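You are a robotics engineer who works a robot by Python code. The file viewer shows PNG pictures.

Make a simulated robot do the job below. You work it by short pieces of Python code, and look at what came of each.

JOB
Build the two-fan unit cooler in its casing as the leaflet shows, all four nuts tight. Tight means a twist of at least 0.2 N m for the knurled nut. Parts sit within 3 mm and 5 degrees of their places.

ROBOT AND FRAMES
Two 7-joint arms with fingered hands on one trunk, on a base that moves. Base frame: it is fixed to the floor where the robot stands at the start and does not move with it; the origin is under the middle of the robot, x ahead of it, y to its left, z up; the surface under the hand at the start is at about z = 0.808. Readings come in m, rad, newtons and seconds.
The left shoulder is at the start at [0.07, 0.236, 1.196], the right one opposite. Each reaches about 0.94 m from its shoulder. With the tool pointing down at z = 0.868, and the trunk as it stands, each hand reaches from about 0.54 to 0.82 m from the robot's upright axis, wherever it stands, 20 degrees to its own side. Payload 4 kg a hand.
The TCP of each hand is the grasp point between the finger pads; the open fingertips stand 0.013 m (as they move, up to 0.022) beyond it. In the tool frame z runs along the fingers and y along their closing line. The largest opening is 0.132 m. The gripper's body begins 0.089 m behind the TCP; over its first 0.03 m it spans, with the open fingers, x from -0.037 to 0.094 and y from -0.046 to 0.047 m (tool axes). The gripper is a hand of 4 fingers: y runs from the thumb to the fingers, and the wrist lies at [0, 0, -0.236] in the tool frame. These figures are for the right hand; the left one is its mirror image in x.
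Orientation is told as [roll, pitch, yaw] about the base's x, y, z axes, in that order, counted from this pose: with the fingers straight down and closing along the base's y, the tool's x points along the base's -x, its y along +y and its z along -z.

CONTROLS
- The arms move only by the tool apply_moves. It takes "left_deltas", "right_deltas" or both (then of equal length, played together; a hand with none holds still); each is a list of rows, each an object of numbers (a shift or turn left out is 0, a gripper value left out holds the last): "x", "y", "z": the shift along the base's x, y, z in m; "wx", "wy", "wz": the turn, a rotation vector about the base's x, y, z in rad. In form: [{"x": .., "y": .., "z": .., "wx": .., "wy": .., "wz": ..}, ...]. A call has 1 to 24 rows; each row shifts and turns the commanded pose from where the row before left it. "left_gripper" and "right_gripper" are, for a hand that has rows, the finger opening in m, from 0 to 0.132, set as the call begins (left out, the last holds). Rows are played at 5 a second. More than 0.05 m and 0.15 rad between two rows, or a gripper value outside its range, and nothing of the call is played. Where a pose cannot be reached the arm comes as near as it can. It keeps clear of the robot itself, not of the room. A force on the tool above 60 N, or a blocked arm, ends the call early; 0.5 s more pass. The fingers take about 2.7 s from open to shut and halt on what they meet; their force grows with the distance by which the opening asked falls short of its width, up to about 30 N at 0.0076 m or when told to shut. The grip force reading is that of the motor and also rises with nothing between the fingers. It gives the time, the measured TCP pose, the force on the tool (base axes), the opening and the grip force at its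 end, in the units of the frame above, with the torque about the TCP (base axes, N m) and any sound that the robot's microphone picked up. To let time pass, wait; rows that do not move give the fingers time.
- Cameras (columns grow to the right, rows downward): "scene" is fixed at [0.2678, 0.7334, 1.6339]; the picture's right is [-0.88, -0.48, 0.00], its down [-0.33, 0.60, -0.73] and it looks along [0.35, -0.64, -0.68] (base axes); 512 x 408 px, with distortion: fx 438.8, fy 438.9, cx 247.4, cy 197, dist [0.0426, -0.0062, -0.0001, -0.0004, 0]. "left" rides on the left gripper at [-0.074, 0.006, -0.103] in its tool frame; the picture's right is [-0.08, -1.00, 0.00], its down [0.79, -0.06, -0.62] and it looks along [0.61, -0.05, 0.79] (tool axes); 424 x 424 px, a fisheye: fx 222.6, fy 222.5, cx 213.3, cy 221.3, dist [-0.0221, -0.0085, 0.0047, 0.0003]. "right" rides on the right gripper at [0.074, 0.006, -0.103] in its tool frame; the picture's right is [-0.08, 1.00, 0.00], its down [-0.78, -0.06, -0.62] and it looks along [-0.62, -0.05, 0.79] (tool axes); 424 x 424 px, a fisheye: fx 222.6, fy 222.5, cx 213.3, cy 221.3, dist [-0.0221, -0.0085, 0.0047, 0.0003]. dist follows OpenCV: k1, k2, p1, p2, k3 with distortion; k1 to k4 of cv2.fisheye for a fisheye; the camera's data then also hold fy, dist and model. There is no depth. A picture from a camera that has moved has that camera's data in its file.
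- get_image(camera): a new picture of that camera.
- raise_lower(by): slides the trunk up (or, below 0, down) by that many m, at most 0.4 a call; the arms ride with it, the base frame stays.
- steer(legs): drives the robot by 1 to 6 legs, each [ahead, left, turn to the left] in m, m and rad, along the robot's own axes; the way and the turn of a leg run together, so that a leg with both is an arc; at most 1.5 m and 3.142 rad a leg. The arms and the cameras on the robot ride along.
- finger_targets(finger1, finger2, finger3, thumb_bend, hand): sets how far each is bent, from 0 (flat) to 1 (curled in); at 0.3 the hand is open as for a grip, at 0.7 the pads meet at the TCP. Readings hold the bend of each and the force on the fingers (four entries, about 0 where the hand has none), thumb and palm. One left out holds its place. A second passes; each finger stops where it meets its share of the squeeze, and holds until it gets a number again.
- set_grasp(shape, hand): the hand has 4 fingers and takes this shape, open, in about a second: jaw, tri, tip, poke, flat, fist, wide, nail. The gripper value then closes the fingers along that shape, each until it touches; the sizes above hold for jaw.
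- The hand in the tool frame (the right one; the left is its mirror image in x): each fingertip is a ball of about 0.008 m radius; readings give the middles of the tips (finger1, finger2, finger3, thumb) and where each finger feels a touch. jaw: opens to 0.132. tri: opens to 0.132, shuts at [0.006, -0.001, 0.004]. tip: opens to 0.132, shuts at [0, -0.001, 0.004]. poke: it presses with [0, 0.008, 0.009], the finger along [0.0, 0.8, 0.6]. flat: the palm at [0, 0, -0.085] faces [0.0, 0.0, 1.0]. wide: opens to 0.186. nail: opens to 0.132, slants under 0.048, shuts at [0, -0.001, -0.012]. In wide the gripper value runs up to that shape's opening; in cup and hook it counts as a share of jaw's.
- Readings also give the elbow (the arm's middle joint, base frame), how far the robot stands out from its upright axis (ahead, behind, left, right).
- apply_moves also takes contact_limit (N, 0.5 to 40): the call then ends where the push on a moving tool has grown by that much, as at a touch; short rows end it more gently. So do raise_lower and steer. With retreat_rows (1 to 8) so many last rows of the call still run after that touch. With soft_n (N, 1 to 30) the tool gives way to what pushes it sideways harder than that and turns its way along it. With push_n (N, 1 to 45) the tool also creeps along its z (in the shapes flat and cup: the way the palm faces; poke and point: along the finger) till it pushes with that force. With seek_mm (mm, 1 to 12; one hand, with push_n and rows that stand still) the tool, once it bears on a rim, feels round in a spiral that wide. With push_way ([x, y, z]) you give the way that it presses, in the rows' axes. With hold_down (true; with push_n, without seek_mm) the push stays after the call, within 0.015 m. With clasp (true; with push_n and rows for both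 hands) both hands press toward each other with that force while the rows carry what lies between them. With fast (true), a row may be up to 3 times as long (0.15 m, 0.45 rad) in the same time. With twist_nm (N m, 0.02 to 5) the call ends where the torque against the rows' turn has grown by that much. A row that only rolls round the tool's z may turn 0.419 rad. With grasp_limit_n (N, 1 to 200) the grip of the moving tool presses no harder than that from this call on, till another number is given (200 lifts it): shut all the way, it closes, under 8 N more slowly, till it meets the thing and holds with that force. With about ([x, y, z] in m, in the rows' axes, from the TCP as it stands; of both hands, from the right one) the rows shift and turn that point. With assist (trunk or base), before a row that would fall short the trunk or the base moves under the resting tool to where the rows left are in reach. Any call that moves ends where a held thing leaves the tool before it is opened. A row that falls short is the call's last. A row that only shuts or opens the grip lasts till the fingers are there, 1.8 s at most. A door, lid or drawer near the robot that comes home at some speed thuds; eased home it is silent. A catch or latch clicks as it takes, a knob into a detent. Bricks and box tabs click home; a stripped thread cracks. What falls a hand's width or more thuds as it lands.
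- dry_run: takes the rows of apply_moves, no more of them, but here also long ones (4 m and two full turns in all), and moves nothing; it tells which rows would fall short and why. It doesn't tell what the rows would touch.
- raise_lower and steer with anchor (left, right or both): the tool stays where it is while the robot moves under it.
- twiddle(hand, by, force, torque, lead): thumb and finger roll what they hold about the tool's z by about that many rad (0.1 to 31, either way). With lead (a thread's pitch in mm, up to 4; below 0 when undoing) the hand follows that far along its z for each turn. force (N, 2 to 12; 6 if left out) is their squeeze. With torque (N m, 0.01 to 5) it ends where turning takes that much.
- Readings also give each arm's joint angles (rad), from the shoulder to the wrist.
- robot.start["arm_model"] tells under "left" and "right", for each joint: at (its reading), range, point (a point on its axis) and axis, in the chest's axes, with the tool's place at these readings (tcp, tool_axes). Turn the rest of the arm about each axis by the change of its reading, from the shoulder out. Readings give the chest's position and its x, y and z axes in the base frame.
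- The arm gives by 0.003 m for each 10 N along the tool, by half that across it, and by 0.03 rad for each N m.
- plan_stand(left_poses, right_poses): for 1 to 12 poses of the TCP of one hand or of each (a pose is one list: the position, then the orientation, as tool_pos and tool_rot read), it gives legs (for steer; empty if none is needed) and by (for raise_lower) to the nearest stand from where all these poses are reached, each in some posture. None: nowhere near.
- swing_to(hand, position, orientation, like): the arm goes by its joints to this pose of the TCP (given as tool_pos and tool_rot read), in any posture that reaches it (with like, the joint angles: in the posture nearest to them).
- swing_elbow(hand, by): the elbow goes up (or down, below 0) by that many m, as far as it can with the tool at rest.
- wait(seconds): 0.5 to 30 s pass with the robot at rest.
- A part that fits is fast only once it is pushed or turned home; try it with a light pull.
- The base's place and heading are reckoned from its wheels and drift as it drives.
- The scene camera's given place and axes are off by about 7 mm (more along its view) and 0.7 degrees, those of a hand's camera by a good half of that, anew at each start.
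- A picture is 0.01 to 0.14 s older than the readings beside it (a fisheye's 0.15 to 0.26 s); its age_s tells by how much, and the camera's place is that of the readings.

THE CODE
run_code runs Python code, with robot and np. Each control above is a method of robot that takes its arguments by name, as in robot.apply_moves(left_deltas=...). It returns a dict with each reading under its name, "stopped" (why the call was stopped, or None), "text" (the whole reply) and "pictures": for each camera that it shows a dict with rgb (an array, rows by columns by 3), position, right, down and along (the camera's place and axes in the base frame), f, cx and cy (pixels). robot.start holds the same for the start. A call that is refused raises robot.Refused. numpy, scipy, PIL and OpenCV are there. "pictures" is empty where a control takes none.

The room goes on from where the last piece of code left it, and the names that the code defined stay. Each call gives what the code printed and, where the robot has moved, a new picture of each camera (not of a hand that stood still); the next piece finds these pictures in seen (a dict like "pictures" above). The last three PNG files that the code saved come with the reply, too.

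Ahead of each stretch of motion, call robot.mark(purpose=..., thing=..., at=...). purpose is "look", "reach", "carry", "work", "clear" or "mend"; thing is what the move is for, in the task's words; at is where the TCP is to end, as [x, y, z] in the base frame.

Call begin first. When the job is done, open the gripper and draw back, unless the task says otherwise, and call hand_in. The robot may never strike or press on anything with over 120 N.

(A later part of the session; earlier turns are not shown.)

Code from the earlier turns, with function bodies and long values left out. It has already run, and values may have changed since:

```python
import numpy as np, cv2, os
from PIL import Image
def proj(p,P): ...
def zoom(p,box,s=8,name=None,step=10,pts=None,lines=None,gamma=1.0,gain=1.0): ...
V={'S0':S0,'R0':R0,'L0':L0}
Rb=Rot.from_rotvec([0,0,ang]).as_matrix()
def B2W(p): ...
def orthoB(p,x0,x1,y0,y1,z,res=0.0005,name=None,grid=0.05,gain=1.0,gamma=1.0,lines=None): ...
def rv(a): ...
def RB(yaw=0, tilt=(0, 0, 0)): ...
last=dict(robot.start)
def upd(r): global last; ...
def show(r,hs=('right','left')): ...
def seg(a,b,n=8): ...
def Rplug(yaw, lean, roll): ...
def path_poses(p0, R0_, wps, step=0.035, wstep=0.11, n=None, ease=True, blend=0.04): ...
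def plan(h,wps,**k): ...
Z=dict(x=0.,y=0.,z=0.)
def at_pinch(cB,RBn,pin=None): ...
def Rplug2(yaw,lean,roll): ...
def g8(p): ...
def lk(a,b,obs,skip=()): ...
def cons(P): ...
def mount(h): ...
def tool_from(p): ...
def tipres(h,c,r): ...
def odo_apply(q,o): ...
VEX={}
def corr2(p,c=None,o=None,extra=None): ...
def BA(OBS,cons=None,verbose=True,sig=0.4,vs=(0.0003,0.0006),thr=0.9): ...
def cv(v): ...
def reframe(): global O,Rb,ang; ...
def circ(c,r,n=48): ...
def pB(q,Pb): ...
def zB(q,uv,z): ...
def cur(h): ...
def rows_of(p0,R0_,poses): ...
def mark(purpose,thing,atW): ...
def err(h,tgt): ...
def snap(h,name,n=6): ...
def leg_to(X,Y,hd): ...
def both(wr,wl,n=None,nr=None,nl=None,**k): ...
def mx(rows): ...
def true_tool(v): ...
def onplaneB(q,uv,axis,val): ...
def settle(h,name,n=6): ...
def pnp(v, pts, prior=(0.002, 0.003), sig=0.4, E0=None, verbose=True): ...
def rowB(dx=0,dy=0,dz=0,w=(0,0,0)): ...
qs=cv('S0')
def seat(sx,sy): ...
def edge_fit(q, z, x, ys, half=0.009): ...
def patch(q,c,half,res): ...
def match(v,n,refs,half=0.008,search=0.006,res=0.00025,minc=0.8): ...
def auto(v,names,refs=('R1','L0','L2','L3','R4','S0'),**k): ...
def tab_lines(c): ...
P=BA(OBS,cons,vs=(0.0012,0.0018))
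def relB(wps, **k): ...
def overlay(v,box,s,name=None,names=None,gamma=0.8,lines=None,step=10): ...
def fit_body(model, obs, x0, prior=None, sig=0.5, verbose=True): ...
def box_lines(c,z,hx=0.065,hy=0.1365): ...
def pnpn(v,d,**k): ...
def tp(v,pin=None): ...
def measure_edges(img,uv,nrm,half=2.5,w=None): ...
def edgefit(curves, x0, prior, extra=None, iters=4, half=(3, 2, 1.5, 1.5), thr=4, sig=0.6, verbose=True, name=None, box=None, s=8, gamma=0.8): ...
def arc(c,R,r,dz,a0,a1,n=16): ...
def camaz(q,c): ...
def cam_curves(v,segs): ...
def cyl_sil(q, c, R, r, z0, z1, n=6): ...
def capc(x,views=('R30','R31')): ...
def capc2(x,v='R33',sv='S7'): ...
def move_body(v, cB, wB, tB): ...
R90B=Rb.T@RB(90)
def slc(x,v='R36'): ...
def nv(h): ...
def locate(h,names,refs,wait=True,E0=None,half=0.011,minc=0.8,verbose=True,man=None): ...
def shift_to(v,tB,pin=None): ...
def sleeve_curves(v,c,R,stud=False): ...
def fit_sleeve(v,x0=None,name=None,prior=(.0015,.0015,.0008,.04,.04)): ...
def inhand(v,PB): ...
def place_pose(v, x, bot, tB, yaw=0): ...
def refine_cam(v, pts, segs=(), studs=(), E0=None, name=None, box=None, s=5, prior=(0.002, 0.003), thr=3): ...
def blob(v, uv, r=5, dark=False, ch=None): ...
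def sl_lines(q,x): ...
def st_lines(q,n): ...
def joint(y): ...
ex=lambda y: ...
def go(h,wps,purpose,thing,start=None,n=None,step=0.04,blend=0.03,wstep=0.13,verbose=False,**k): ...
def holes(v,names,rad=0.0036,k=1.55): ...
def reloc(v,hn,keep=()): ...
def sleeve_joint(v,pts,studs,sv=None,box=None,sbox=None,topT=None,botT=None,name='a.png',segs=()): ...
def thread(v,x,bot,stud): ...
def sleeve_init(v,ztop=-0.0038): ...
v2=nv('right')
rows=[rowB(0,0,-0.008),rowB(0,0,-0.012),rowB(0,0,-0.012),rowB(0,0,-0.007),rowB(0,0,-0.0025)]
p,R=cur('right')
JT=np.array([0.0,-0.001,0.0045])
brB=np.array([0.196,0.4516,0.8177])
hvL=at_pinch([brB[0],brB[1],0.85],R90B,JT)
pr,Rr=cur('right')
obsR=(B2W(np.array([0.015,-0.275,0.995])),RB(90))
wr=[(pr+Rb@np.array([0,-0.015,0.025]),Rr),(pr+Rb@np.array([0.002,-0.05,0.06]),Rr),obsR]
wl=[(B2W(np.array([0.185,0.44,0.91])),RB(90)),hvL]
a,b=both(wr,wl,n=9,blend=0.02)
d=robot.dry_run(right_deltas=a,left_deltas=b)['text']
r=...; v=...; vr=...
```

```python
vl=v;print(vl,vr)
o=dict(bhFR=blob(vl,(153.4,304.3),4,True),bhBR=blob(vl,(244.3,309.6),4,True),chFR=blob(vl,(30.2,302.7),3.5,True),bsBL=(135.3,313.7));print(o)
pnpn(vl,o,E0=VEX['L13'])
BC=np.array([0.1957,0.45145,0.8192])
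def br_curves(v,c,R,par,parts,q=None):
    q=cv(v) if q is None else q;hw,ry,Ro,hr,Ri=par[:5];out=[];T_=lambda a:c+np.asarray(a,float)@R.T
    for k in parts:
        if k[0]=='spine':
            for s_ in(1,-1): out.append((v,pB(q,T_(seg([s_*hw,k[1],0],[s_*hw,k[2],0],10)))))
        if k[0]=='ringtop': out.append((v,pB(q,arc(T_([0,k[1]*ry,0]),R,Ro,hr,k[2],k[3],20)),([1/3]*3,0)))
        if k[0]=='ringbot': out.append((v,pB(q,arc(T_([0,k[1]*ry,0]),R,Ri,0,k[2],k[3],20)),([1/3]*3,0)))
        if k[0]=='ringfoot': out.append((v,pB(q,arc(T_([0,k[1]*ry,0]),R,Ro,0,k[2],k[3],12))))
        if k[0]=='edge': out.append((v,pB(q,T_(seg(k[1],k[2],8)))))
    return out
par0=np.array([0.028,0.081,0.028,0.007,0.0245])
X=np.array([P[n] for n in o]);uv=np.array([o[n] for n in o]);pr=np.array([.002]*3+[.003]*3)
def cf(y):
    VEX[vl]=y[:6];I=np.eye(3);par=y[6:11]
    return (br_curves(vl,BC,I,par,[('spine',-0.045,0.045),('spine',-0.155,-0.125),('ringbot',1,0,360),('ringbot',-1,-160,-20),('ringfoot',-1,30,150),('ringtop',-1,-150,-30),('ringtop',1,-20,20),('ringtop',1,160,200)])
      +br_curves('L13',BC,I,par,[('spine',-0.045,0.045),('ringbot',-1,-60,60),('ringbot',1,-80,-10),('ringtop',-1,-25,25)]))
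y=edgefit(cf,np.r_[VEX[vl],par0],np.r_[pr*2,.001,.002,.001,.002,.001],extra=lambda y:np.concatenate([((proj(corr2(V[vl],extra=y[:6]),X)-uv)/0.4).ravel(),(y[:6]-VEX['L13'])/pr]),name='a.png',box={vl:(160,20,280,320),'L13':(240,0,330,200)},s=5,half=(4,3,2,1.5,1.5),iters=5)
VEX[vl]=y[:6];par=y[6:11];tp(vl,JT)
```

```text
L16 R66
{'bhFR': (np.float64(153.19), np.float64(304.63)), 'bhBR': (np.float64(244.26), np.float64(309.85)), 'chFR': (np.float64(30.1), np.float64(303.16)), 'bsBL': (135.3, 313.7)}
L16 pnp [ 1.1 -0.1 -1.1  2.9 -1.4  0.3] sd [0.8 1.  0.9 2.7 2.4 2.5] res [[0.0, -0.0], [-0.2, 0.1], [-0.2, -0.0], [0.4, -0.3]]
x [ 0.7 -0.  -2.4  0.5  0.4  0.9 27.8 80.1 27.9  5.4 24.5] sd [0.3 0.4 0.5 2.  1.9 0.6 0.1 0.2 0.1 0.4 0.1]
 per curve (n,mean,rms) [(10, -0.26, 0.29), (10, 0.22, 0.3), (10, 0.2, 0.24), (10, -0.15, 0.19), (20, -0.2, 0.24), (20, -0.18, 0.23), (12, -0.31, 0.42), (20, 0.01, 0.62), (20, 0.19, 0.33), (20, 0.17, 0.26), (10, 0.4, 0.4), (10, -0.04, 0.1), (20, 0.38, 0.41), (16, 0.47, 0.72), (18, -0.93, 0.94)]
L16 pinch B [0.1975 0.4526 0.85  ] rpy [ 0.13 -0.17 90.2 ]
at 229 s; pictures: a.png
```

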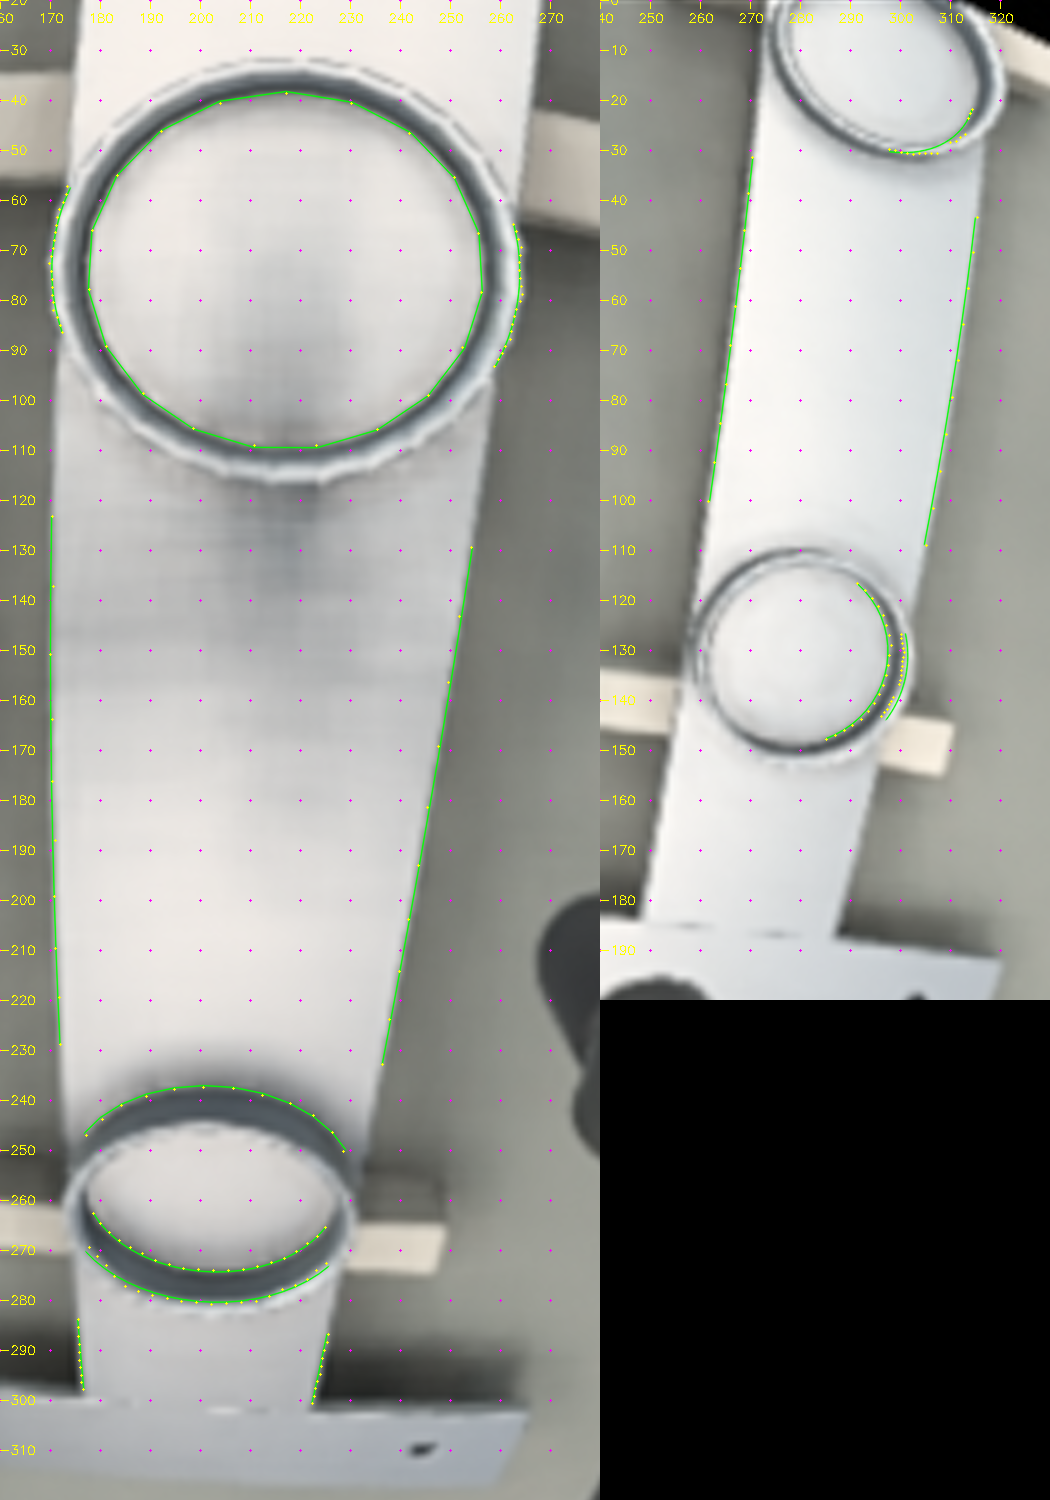

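```python
RbrB=Rb.T@RB(90,(0,1.2,0));JT=np.array([0.0,-0.001,0.004])
g=at_pinch([BC[0],BC[1],0.8168],RbrB,JT)
p,R=true_tool(vl);rows=rows_of(p,R,path_poses(p,R,[g],n=5))
mark('reach','bracket',g[0])
r=upd(robot.apply_moves(left_deltas=rows,left_gripper=0.068,contact_limit=4));show(r,('left',))
BPARTS=[('spine',0.035,0.046),('spine',-0.155,-0.125),('ringbot',1,-170,-10),('ringbot',1,10,60),('ringbot',1,120,170),('ringbot',-1,-150,-30),('ringfoot',-1,50,130)]
par=np.array([0.0279,0.0803,0.028,0.007,0.0246])
def cam_on_bracket(v,E0,name=None):
    def cf(y):
        VEX[v]=y;return br_curves(v,BC,np.eye(3),par,BPARTS)
    VEX[v]=edgefit(cf,E0,pr,name=name,box={v:(140,10,290,340)},s=4.5,half=(4,3,2,1.5,1.5),iters=5);return tp(v,JT)
v=nv('left');settle('left',v);cam_on_bracket(v,VEX[vl],'a.png');print(last['left_fingertips'])
```

```text
t 231.4 stopped: None
  left B [0.1941 0.4514 0.8218] rpyB [ 0.95  0.11 89.54] F [0.0, 0.0, -0.1] T [0.0, -0.07, 0.0] open 0.0676 gf 0.0
     q [1.47, 0.328, -2.318, 0.506, -1.047, 0.607, -1.306] bend [0.5, 0.49, 0.49, 0.5] ff [0.0, 0.0, 0.1, 0.0, 0.1, 0.1]
  | left joints allow a turn about the tool's z of: [1.92, -4.363]
x [ 0.8 -0.6  0.6  5.4 -1.4  2.6] sd [0.4 0.3 0.2 2.1 3.4 0.7]
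 per curve (n,mean,rms) [(10, -0.19, 0.22), (10, 0.04, 0.1), (10, 0.12, 0.19), (10, -0.16, 0.24), (20, -0.09, 0.16), (20, 0.03, 0.13), (20, -0.06, 0.13), (20, -0.15, 0.2), (11, -0.43, 0.46)]
L17 pinch B [0.1961 0.4519 0.8181] rpy [ 1.  -0.2 89.7]
[[-0.0233, 0.0418, 0.0048], [0.0005, 0.0414, 0.0048], [0.0229, 0.0421, 0.0046], [0.0004, -0.043, 0.0043]]
at 232 s; pictures: scene, left, a.png
```

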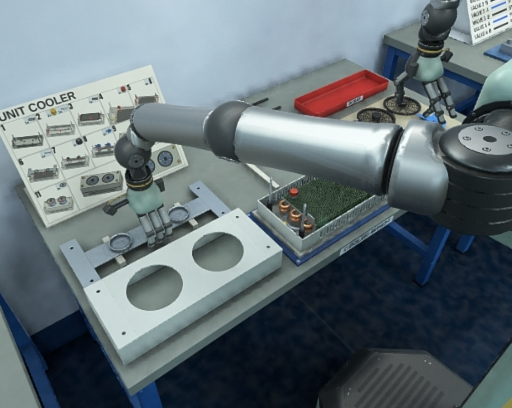

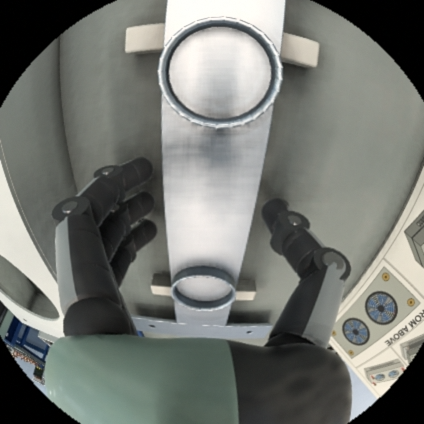

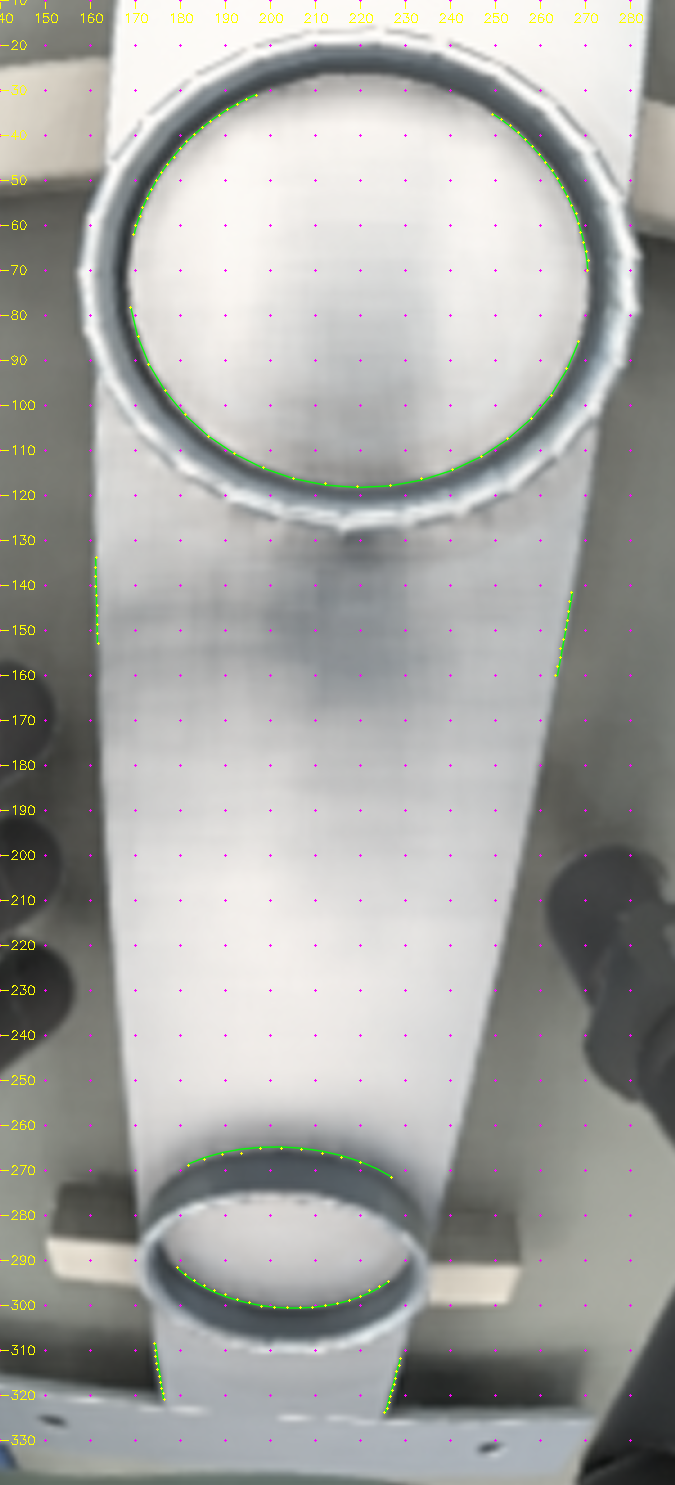

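```python
r=upd(robot.apply_moves(left_deltas=[rowB(-0.0004,-0.0004,-0.0013,(0,0,0.005))]+[Z]*6,left_gripper=0.0,grasp_limit_n=200));show(r,('left',))
print(last['left_fingertips'])
v=nv('left');snap('left',v);cam_on_bracket(v,VEX['L17'])
if min(last['left_finger forces'][1],last['left_finger forces'][4])>2:
    mark('carry','bracket',B2W(np.array([0,0,0.867])))
    r=upd(robot.apply_moves(left_deltas=[rowB(0,0,0.003),rowB(0,0,0.006),rowB(0,0,0.006),Z,Z]));show(r,('left',))
    print(last['left_fingertips'])
    v=nv('left');snap('left',v);VEX[v]=VEX['L18'].copy()
    def fit_bracket(v,x0,name=None,parts=None):
        x=edgefit(lambda x:br_curves(v,x[:3],rv(x[3:]),par,parts or BPARTS),x0,[.003]*3+[.03]*3,name=name,box={v:(140,10,290,340)},s=4.5,half=(4,3,2,1.5,1.5),iters=5)
        print('bracket',x[:3].round(4),np.degrees(x[3:]).round(2),'in tool',inhand(v,x[:3]).round(4));return x
    xb=fit_bracket(v,np.r_[BC+[0,0,0.015],0,0,0],'a.png')
```

```text
t 234.2 stopped: None
  left B [0.1962 0.4505 0.8225] rpyB [ 0.66  0.09 90.07] F [1.8, -0.3, -0.1] T [-0.04, -0.24, 0.07] open 0.0363 gf 29.8
     q [1.471, 0.335, -2.3, 0.518, -1.049, 0.588, -1.299] bend [0.62, 0.62, 0.62, 0.6] ff [4.6, 4.3, 4.1, 0.0, 15.1, 0.0]
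  | left_mean force: [0.18, -0.16, 0.04] | left_touch: [[-0.0226, 0.0355, -0.0239], [0.0003, 0.036, -0.0237], [0.023, 0.0354, -0.0246], [-0.0001, -0.0157, -0.0022]] | right_mean force: [0.13, 0.14, -0.15] | left joints allow a turn about the tool's z of: [1.92, -4.363]
[[-0.0233, 0.0217, 0.003], [-0.0002, 0.022, 0.0024], [0.0226, 0.0222, 0.0029], [0.0, -0.0221, 0.0004]]
x [-1.1  0.3 -3.2  5.  -2.1  2.7] sd [0.3 0.2 0.2 1.7 2.8 0.7]
 per curve (n,mean,rms) [(10, -0.15, 0.18), (10, 0.0, 0.11), (10, 0.13, 0.22), (10, -0.07, 0.24), (20, -0.02, 0.12), (20, 0.07, 0.12), (20, -0.04, 0.15), (20, -0.14, 0.21), (11, -0.33, 0.46)]
L18 pinch B [0.1962 0.4509 0.8148] rpy [ 0.67 -0.22 90.22]
t 236.0 stopped: None
  left B [0.1946 0.4508 0.8352] rpyB [ 0.93  0.22 90.09] F [-0.4, 0.6, -4.3] T [-0.03, -0.06, 0.0] open 0.0153 gf 29.4
     q [1.504, 0.356, -2.285, 0.562, -1.079, 0.571, -1.304] bend [0.72, 0.72, 0.72, 0.66] ff [7.2, 7.0, 7.9, 0.0, 25.6, 0.0]
  | left_mean force: [-0.07, 0.04, -3.88] | left_touch: [[-0.0232, 0.0343, -0.0417], [-0.0002, 0.0342, -0.0423], [0.0231, 0.0339, -0.042], [0.0, -0.0116, -0.009]] | right_mean force: [0.05, 0.0, -0.06] | left joints allow a turn about the tool's z of: [1.92, -4.538]
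[[-0.0232, 0.0079, 0.0007], [-0.0002, 0.0074, 0.0006], [0.0233, 0.0072, 0.0015], [0.0, -0.0124, 0.0009]]
x [ 195.4  453.   835.4   22.5 -117.1    9.3] sd [ 0.2  0.2  0.3  3.4 24.7  1.4]
 per curve (n,mean,rms) [(0, 0.0, 0.0), (4, 0.29, 0.75), (8, 0.04, 0.62), (6, -0.11, 0.59), (6, 0.17, 0.71), (6, 0.14, 0.68), (0, 0.0, 0.0), (7, -0.13, 0.71), (3, -0.18, 0.39)]
bracket [0.1954 0.453  0.8354] [ 1.29 -6.71  0.53] in tool [-0.0019 -0.0016 -0.0038]
at 236 s; pictures: scene, left, a.png
```

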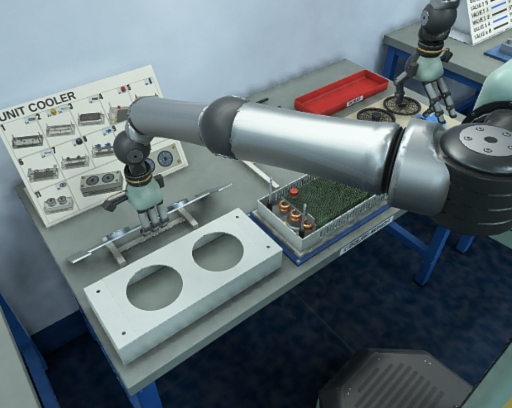

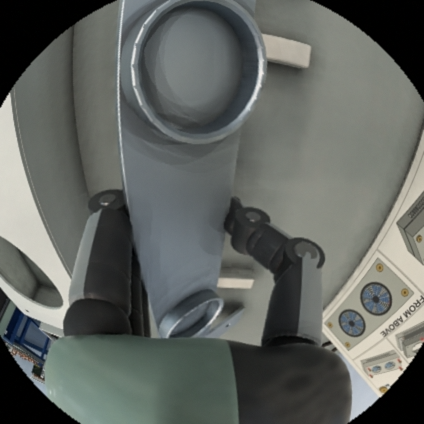

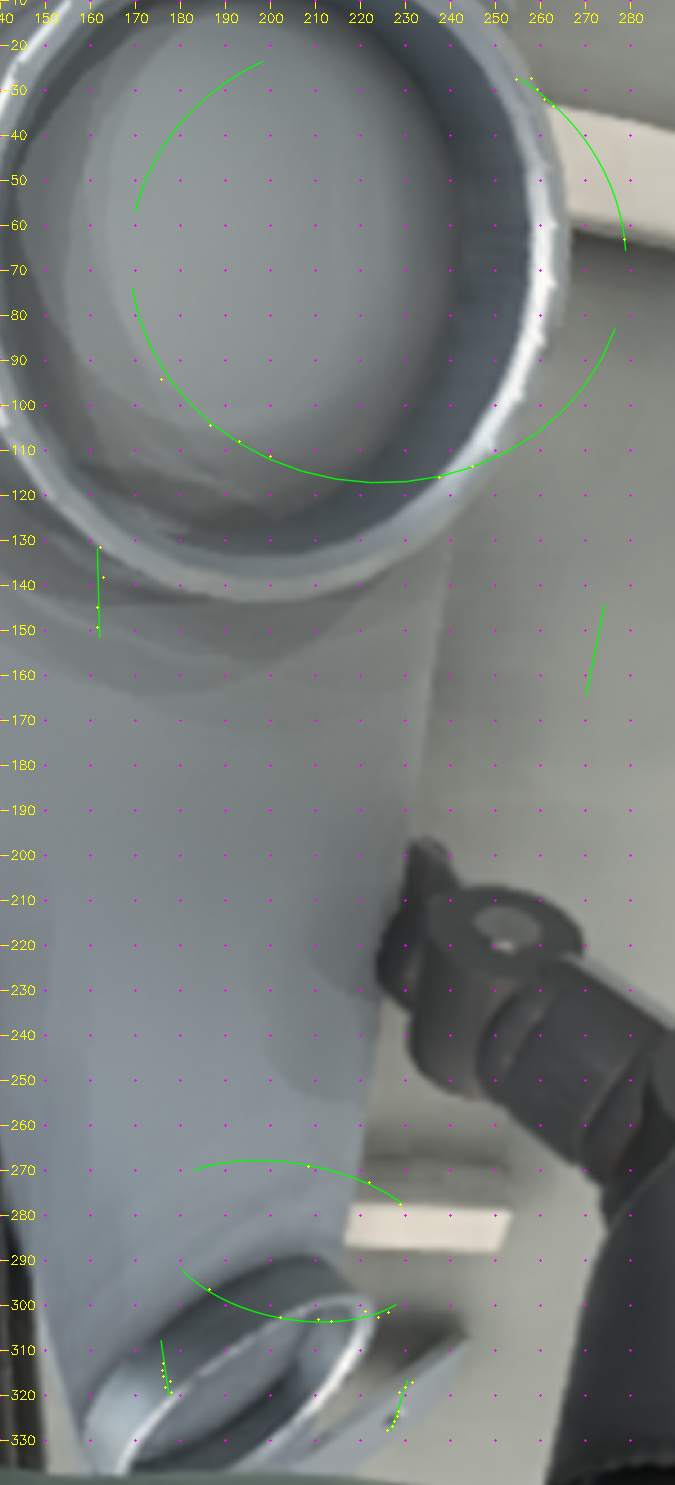

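```python
Image.fromarray(np.hstack([zoom(V['L17'],(60,130,350,340),3,gamma=0.8),zoom(V['L18'],(60,130,350,340),3,gamma=0.8)])).save('b.png')
mark('mend','bracket',B2W(np.array([0.196,0.4513,0.8225])))
r=upd(robot.apply_moves(left_deltas=[rowB(0.0005,0,-0.005),rowB(0.0005,0,-0.005),rowB(0,0,-0.002),Z,Z],left_gripper=0.032));show(r,('left',))
print(last['left_fingertips'])
v=nv('left');snap('left',v);zoom(V[v],(0,0,424,424),2.5,'a.png',step=20)
```

```text
t 238.2 stopped: None
  left B [0.1958 0.4496 0.8238] rpyB [ 0.71  0.24 90.16] F [-0.2, 0.2, 1.1] T [-0.05, -0.16, 0.02] open 0.021 gf 5.6
     q [1.475, 0.337, -2.3, 0.52, -1.052, 0.588, -1.299] bend [0.67, 0.67, 0.67, 0.65] ff [1.2, 1.1, 1.3, 0.0, 2.8, 0.1]
  | left_mean force: [-0.22, 0.03, -0.85] | left_touch: [[-0.0232, 0.0362, -0.0407], [0.0001, 0.0366, -0.0405], [0.0232, 0.0362, -0.0394], [0.0, -0.0111, -0.011]] | right_mean force: [-0.15, 0.09, 0.1] | left joints allow a turn about the tool's z of: [1.92, -4.363]
[[-0.0223, 0.0153, 0.0044], [-0.0007, 0.0149, 0.0032], [0.0239, 0.0157, 0.0022], [0.0002, -0.0127, -0.0002]]
at 238 s; pictures: scene, left, b.png, a.png
```

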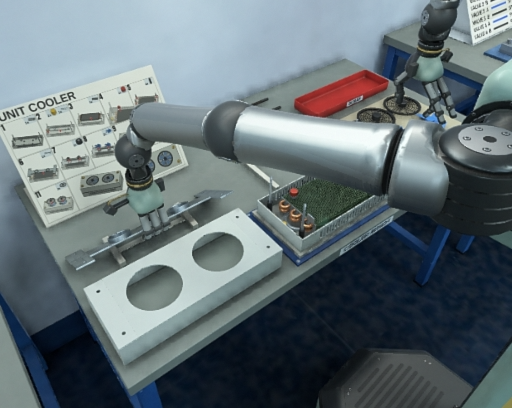

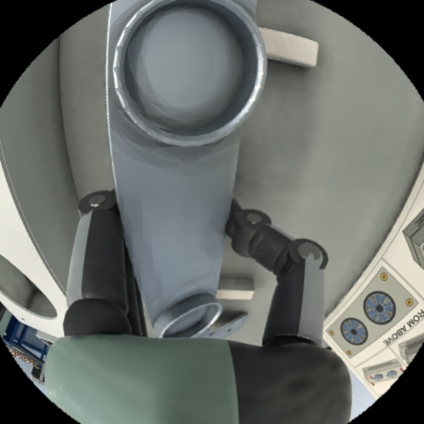

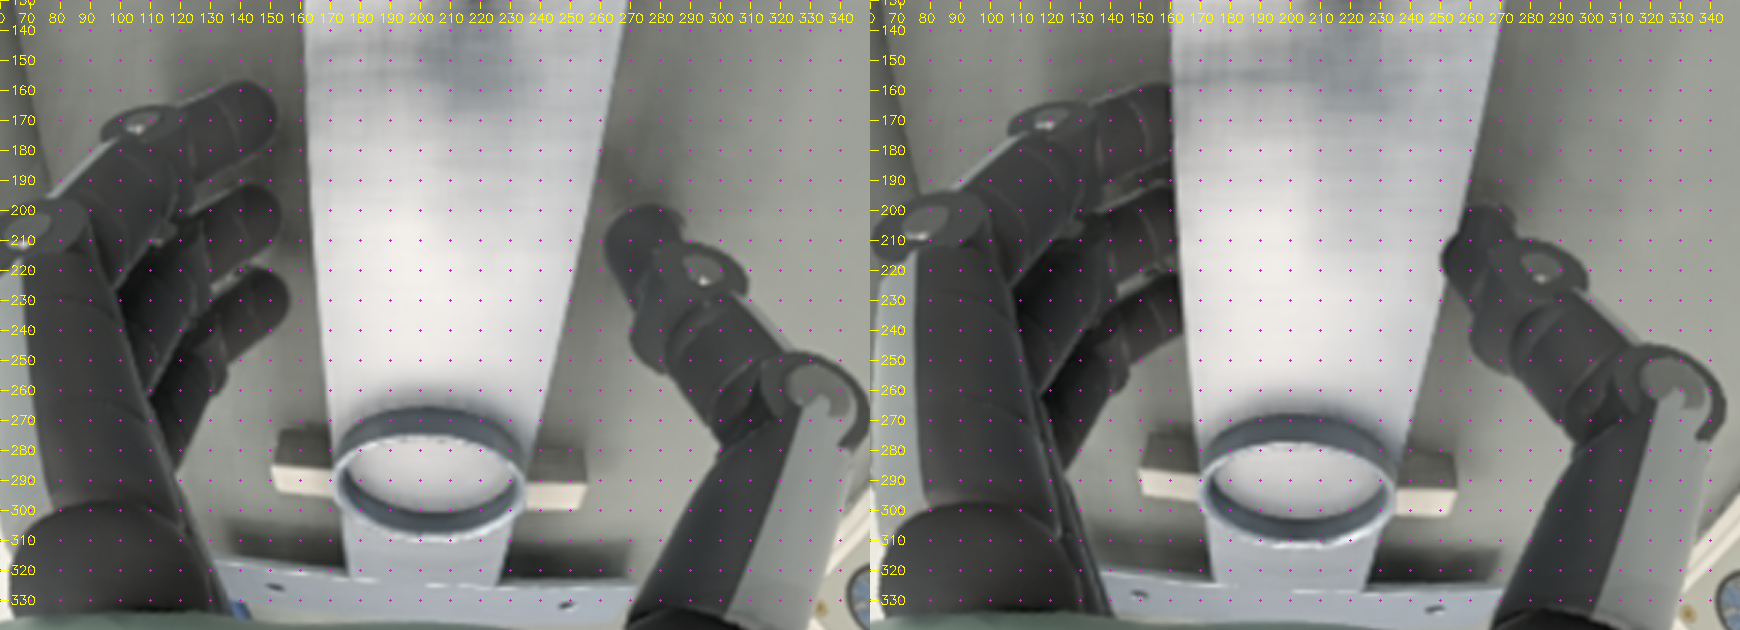

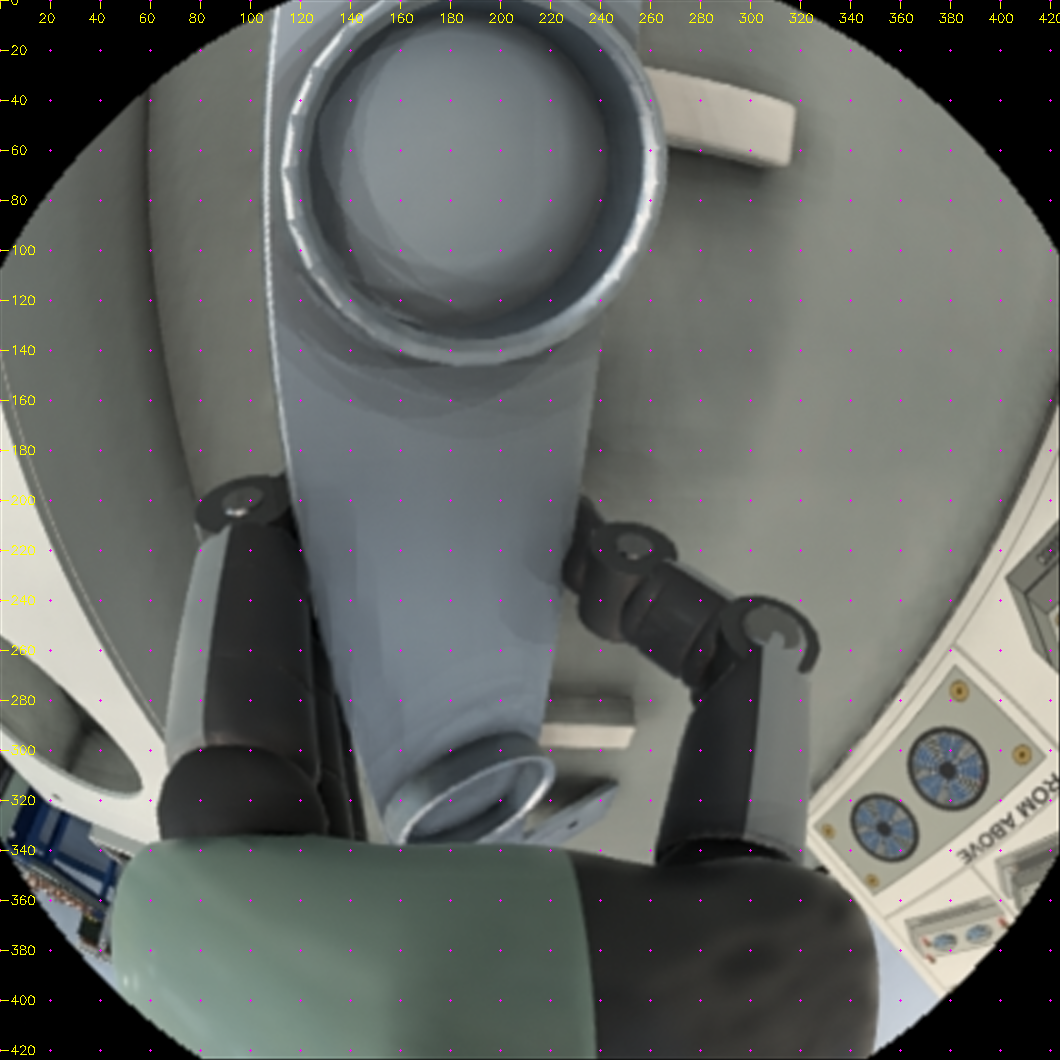

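```python
mark('mend','bracket',B2W(np.array([0.222,0.451,0.8225])))
rows=[rowB(0,0,0.003),rowB(0.006,0,0.003),rowB(0.008,0,0),rowB(0.008,0,0),rowB(0.004,0,-0.003),rowB(0,0,-0.003)]
print(robot.dry_run(left_deltas=rows)['text'][:200])
r=upd(robot.apply_moves(left_deltas=rows,left_gripper=0.0,grasp_limit_n=8));show(r,('left',))
print(last['left_fingertips'])
v=nv('left');snap('left',v);zoom(V[v],(0,0,424,424),2.5,'a.png',step=20)
sv=nv('scene');snap('scene',sv);zoom(V[sv],(50,160,290,310),6,'b.png',step=20)
```

```text
left hand would fall short: row 4, 5 (row 4: joint 3 at its end (1 is at the shoulder); short by 0.004 m and 0.0 rad; another posture of the arm reaches the last pose; with assist the robot looks for 
t 239.5 stopped: None
  left B [0.2131 0.4485 0.8303] rpyB [ 1.04  0.08 90.09] F [-0.2, -0.1, -4.1] T [0.01, -0.02, 0.02] open 0.0182 gf 7.8
     q [1.429, 0.213, -2.538, 0.314, -0.965, 0.852, -1.225] bend [0.67, 0.67, 0.67, 0.65] ff [1.1, 1.3, 0.8, 0.0, 5.2, 0.1]
  | left_touch: [[-0.0226, 0.0341, -0.0367], [-0.0004, 0.0347, -0.0368], [0.0233, 0.0337, -0.0373], [-0.0005, -0.0139, -0.0088]] | left hand out of reach, approached as far as the arm can: row 4 (row 4: joint 3 at its end (1 is at the shoulder); short by 0.004 m and 0.0 rad) | left joints allow a turn about the tool's z of: [1.745, -4.189]
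[[-0.0228, 0.0139, 0.004], [-0.001, 0.0147, 0.0041], [0.0227, 0.014, 0.0041], [0.0001, -0.0169, 0.0034]]
at 240 s; pictures: scene, left, a.png, b.png
```

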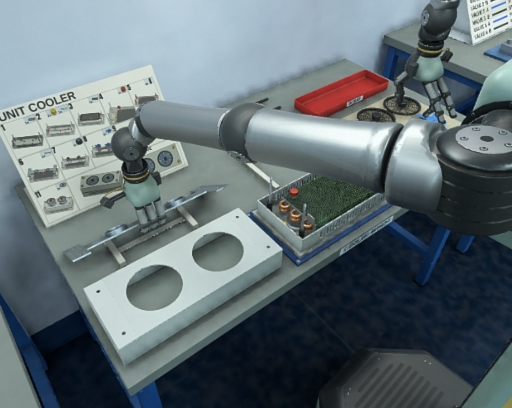

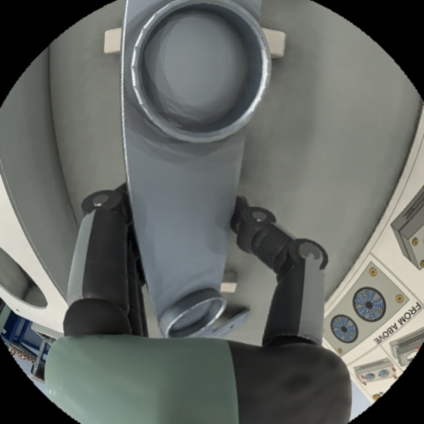

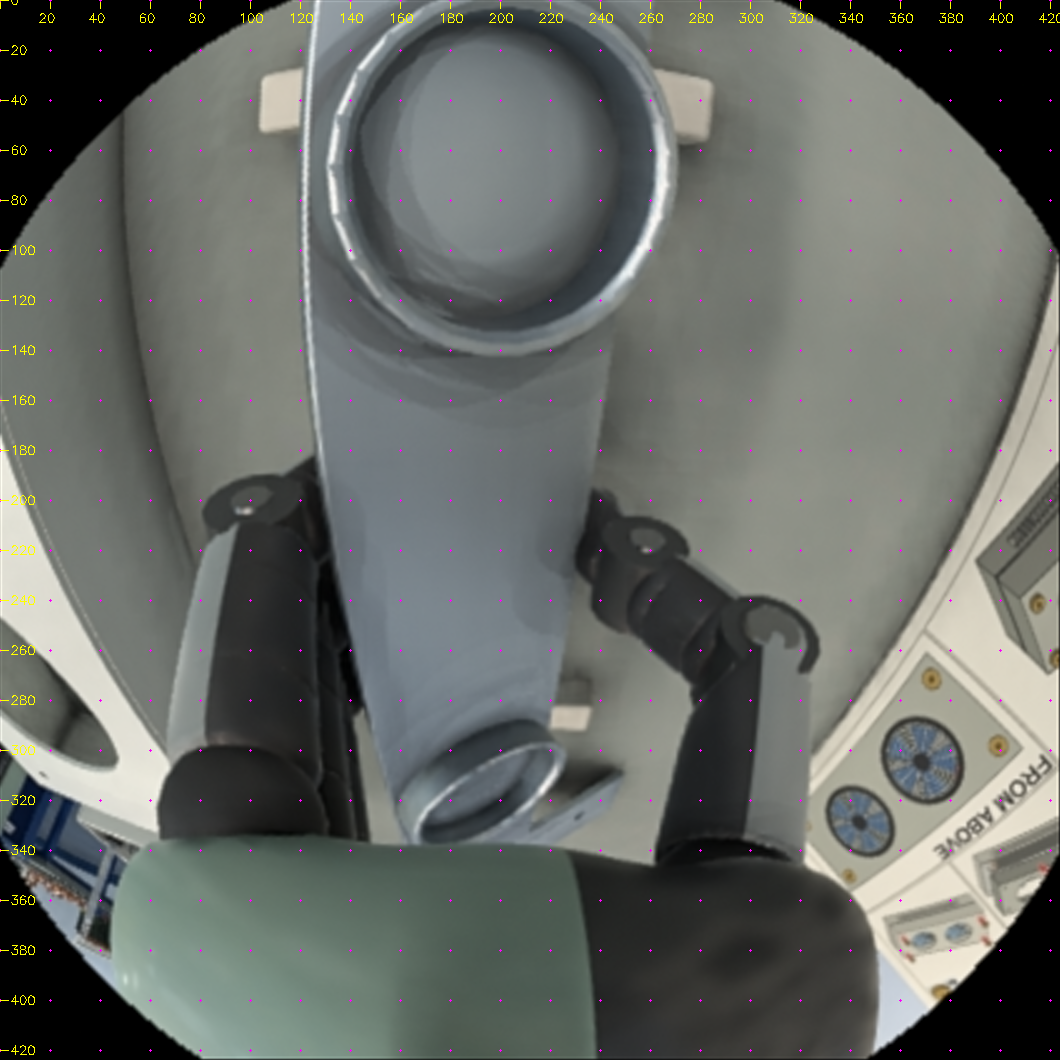

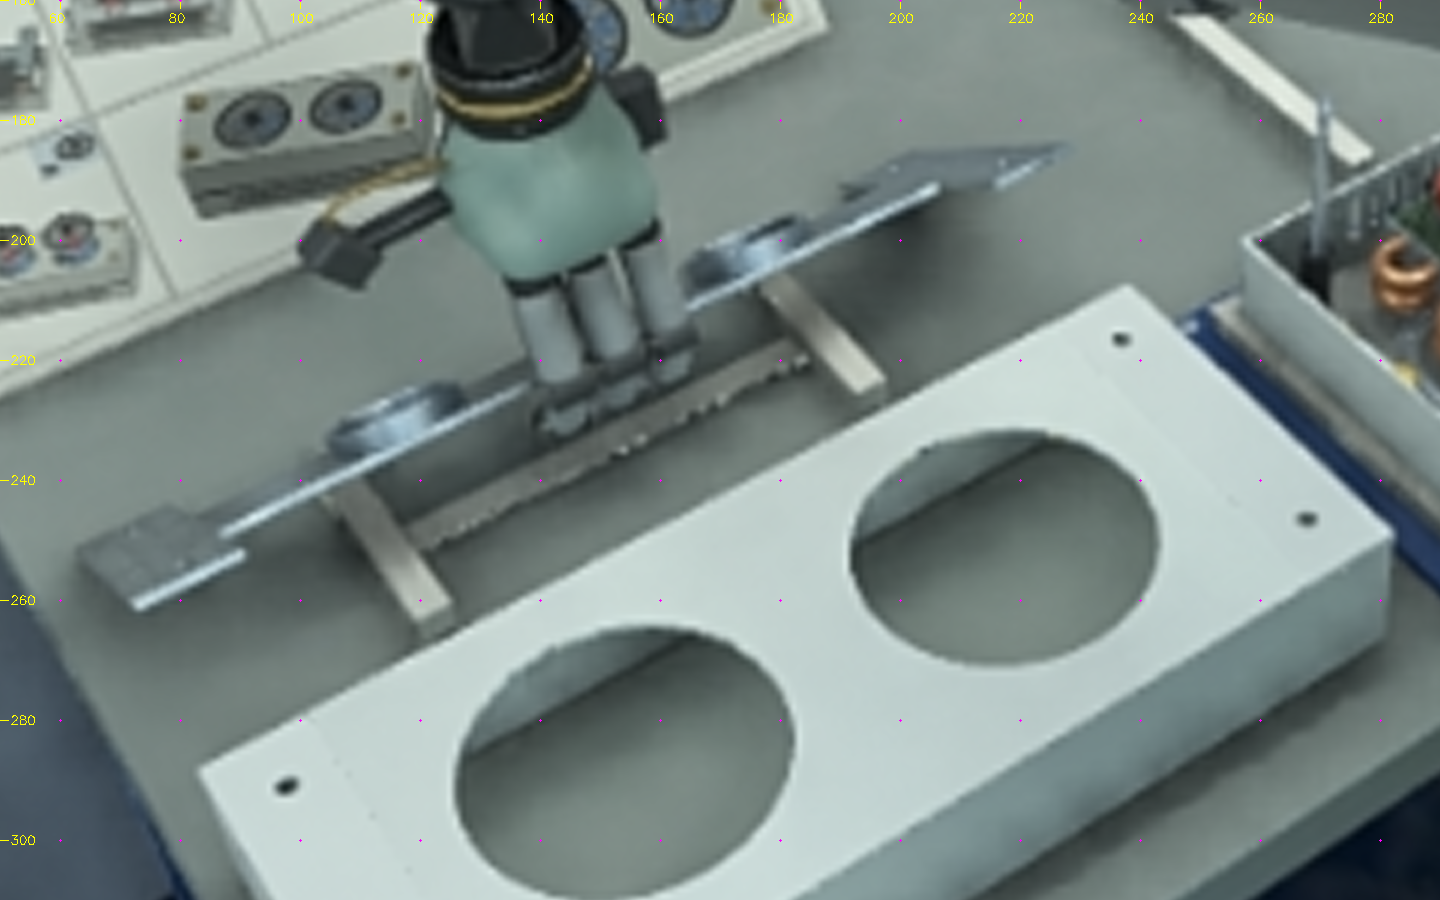

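```python
r=upd(robot.apply_moves(left_deltas=[rowB(-0.001,0.001,-0.001),rowB(0,0,-0.001),Z,Z,Z],left_gripper=0.044));show(r,('left',))
print(last['left_fingertips'])
v=nv('left');settle('left',v);show({'time':0},('left',));print(last['left_fingertips'],last.get('left_touch'));zoom(V[v],(0,0,424,424),2.5,'a.png',step=20)
sv=nv('scene');snap('scene',sv);zoom(V[sv],(50,160,290,310),6,'b.png',step=20)
```

```text
t 241.2 stopped: None
  left B [0.211  0.4494 0.8294] rpyB [ 0.98  0.08 90.19] F [-0.3, 0.2, 2.5] T [0.03, -0.04, 0.0] open 0.0506 gf 0.7
     q [1.426, 0.218, -2.532, 0.316, -0.962, 0.846, -1.227] bend [0.54, 0.54, 0.54, 0.55] ff [1.1, 1.8, 0.8, 0.0, 4.0, 0.0]
  | left_mean force: [-0.31, 0.14, -1.7] | left_touch: [[-0.0237, 0.028, 0.009], [-0.0001, 0.0281, 0.0091], [0.0234, 0.0288, 0.0097], [0.0001, -0.028, 0.0075]] | right_mean force: [-0.11, 0.14, -0.12] | left joints allow a turn about the tool's z of: [1.745, -4.189]
[[-0.0229, 0.034, 0.0051], [-0.0005, 0.0333, 0.0047], [0.0231, 0.0342, 0.0044], [0.0, -0.034, 0.0029]]
t 0 stopped: None
  left B [0.2119 0.45   0.8306] rpyB [ 1.1   0.12 90.18] F [-0.4, 0.4, 3.1] T [-0.03, 0.03, -0.04] open 0.0498 gf 5.2
     q [1.428, 0.215, -2.545, 0.314, -0.955, 0.857, -1.218] bend [0.55, 0.55, 0.54, 0.55] ff [0.9, 1.6, 1.0, 0.0, 3.0, 0.0]
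  | 
[[-0.0233, 0.0328, 0.0051], [0.0004, 0.0333, 0.0055], [0.0231, 0.0342, 0.0044], [-0.0009, -0.0332, 0.0033]] [[-0.0238, 0.028, 0.0094], [-0.0002, 0.0293, 0.0095], [0.0232, 0.0284, 0.0093], [-0.0003, -0.0273, 0.0092]]
at 242 s; pictures: scene, left, a.png, b.png
```

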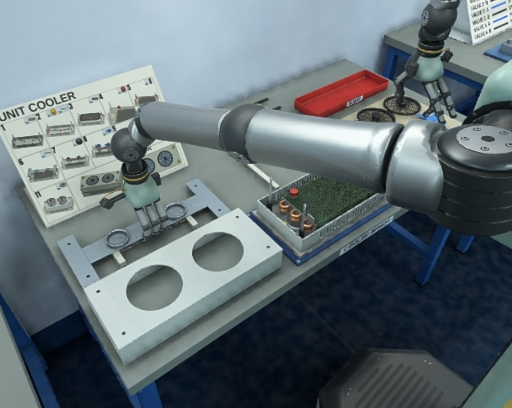

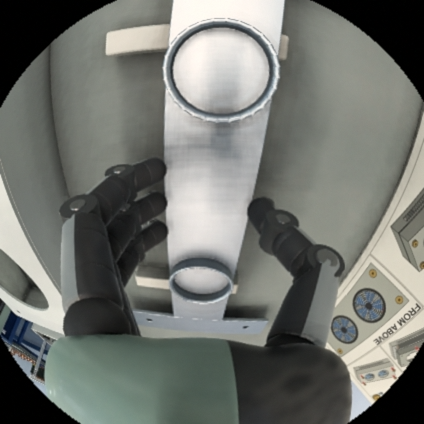

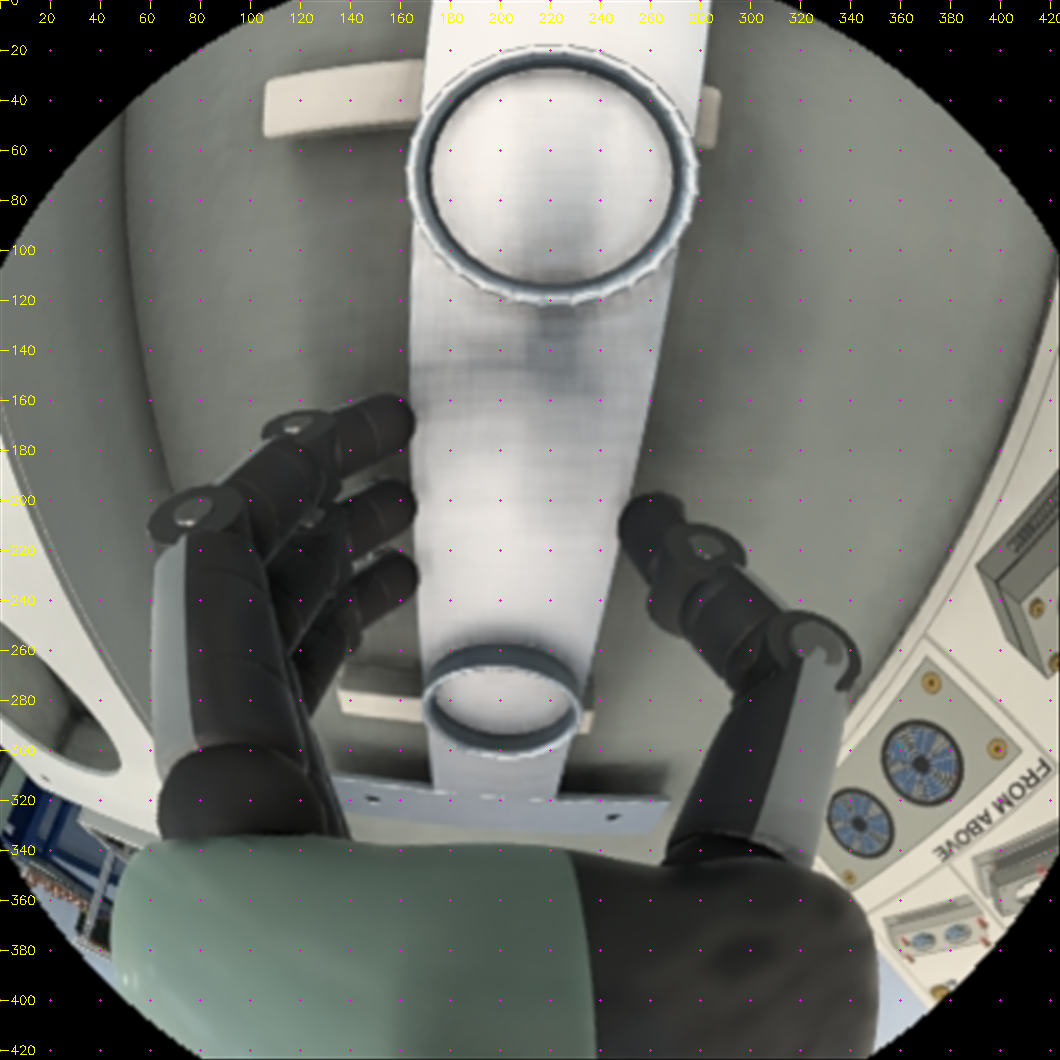

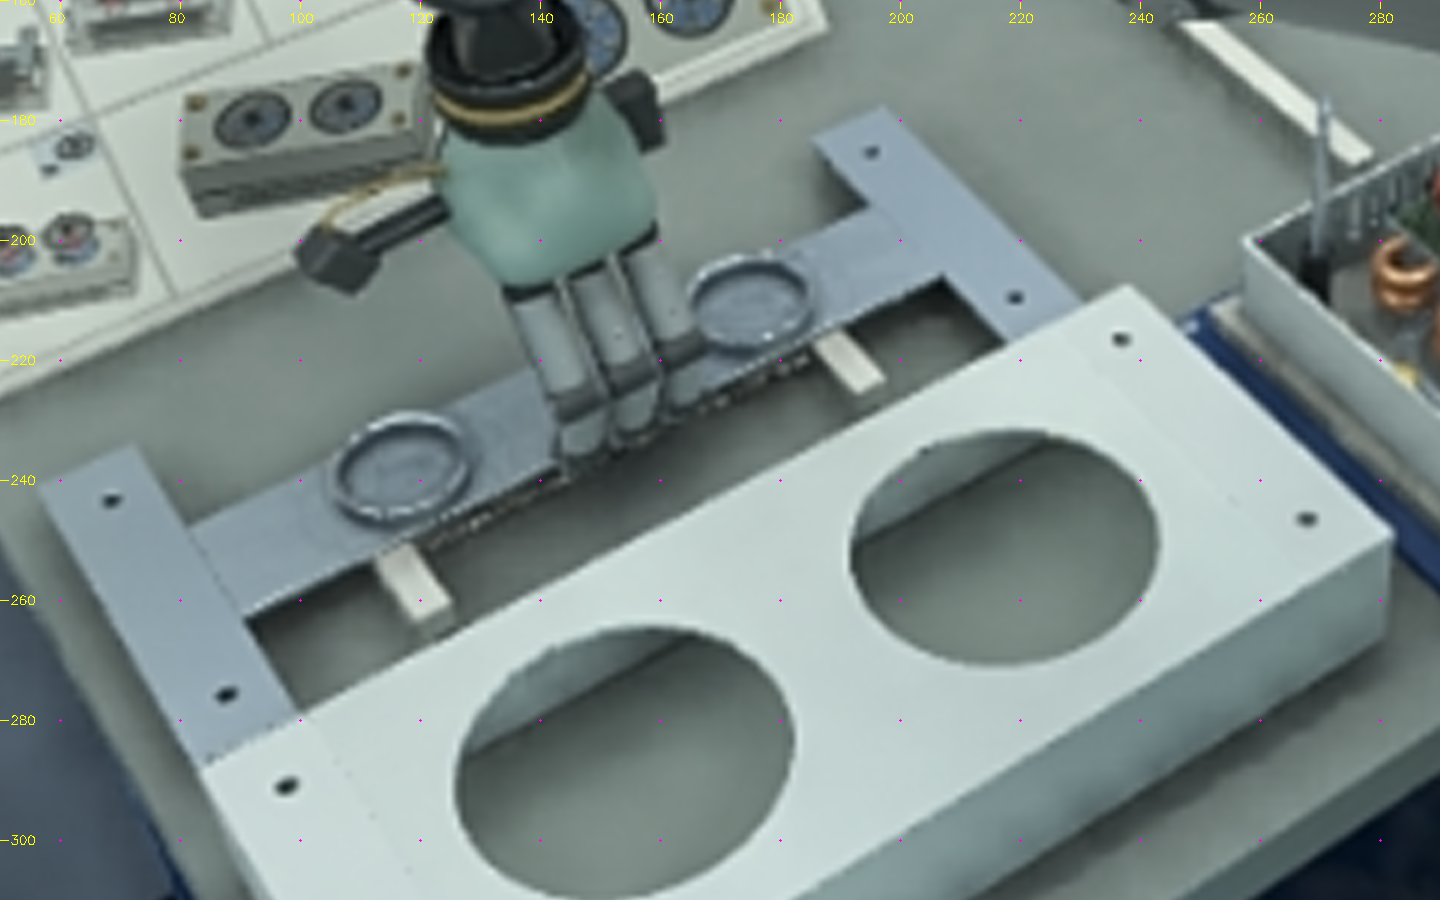

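```python
VEX[v]=VEX['L17'].copy()
xb=fit_bracket(v,np.r_[0.212,0.451,0.8192,0,0,0],'a.png')
p,R=true_tool(v)
def plate_in_tool(v,xb):
    Rp=rv(xb[3:]);return [inhand(v,xb[:3]+Rp@np.array(a)).round(4) for a in([-0.028,0.023,0],[-0.028,-0.023,0],[0.028,0,0])]
print(plate_in_tool(v,xb))
for w in('L17','L18'): print(w,plate_in_tool(w,np.r_[BC,0,0,0]))
sv_=V[sv];VEX[sv]=np.zeros(6)
for n,u in(('BR',(195.2,185.3)),('FR',(219.2,209.6)),('BL',(68.5,243.3)),('FL',(87.7,275.7))):
    u=blob(sv,u,3,True);print(n,zB(qs,u,0.8192))
zoom(V['L20'],(100,20,160,200),8,'b.png',gamma=0.8)
```

```text
x [212.5 451.3 820.7  -1.    5.5  -8.3] sd [ 0.1  0.1  0.1  1.5 11.8  0.7]
 per curve (n,mean,rms) [(10, -0.11, 0.14), (10, -0.01, 0.19), (10, 0.13, 0.17), (10, -0.16, 0.26), (20, -0.05, 0.15), (20, 0.04, 0.1), (20, -0.05, 0.09), (20, -0.19, 0.23), (12, -0.39, 0.45)]
bracket [0.2125 0.4513 0.8207] [-0.06  0.31 -0.48] in tool [-0.0009  0.0003  0.0101]
[array([-0.0243,  0.028 ,  0.0106]), array([0.0217, 0.0286, 0.0104]), array([-0.0006, -0.0277,  0.0097])]
L17 [array([-0.0224,  0.0275,  0.0034]), array([0.0236, 0.0273, 0.0033]), array([ 0.0003, -0.0286,  0.0024])]
L18 [array([-0.0237,  0.0274,  0.0001]), array([ 0.0223,  0.0276, -0.0001]), array([-0.0005, -0.0285, -0.0007])]
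BR [[0.2703 0.2728 0.8192]]
FR [[0.1504 0.2741 0.8192]]
BL [[0.2747 0.6304 0.8192]]
FL [[0.1541 0.6317 0.8192]]
at 242 s; pictures: a.png, b.png
```

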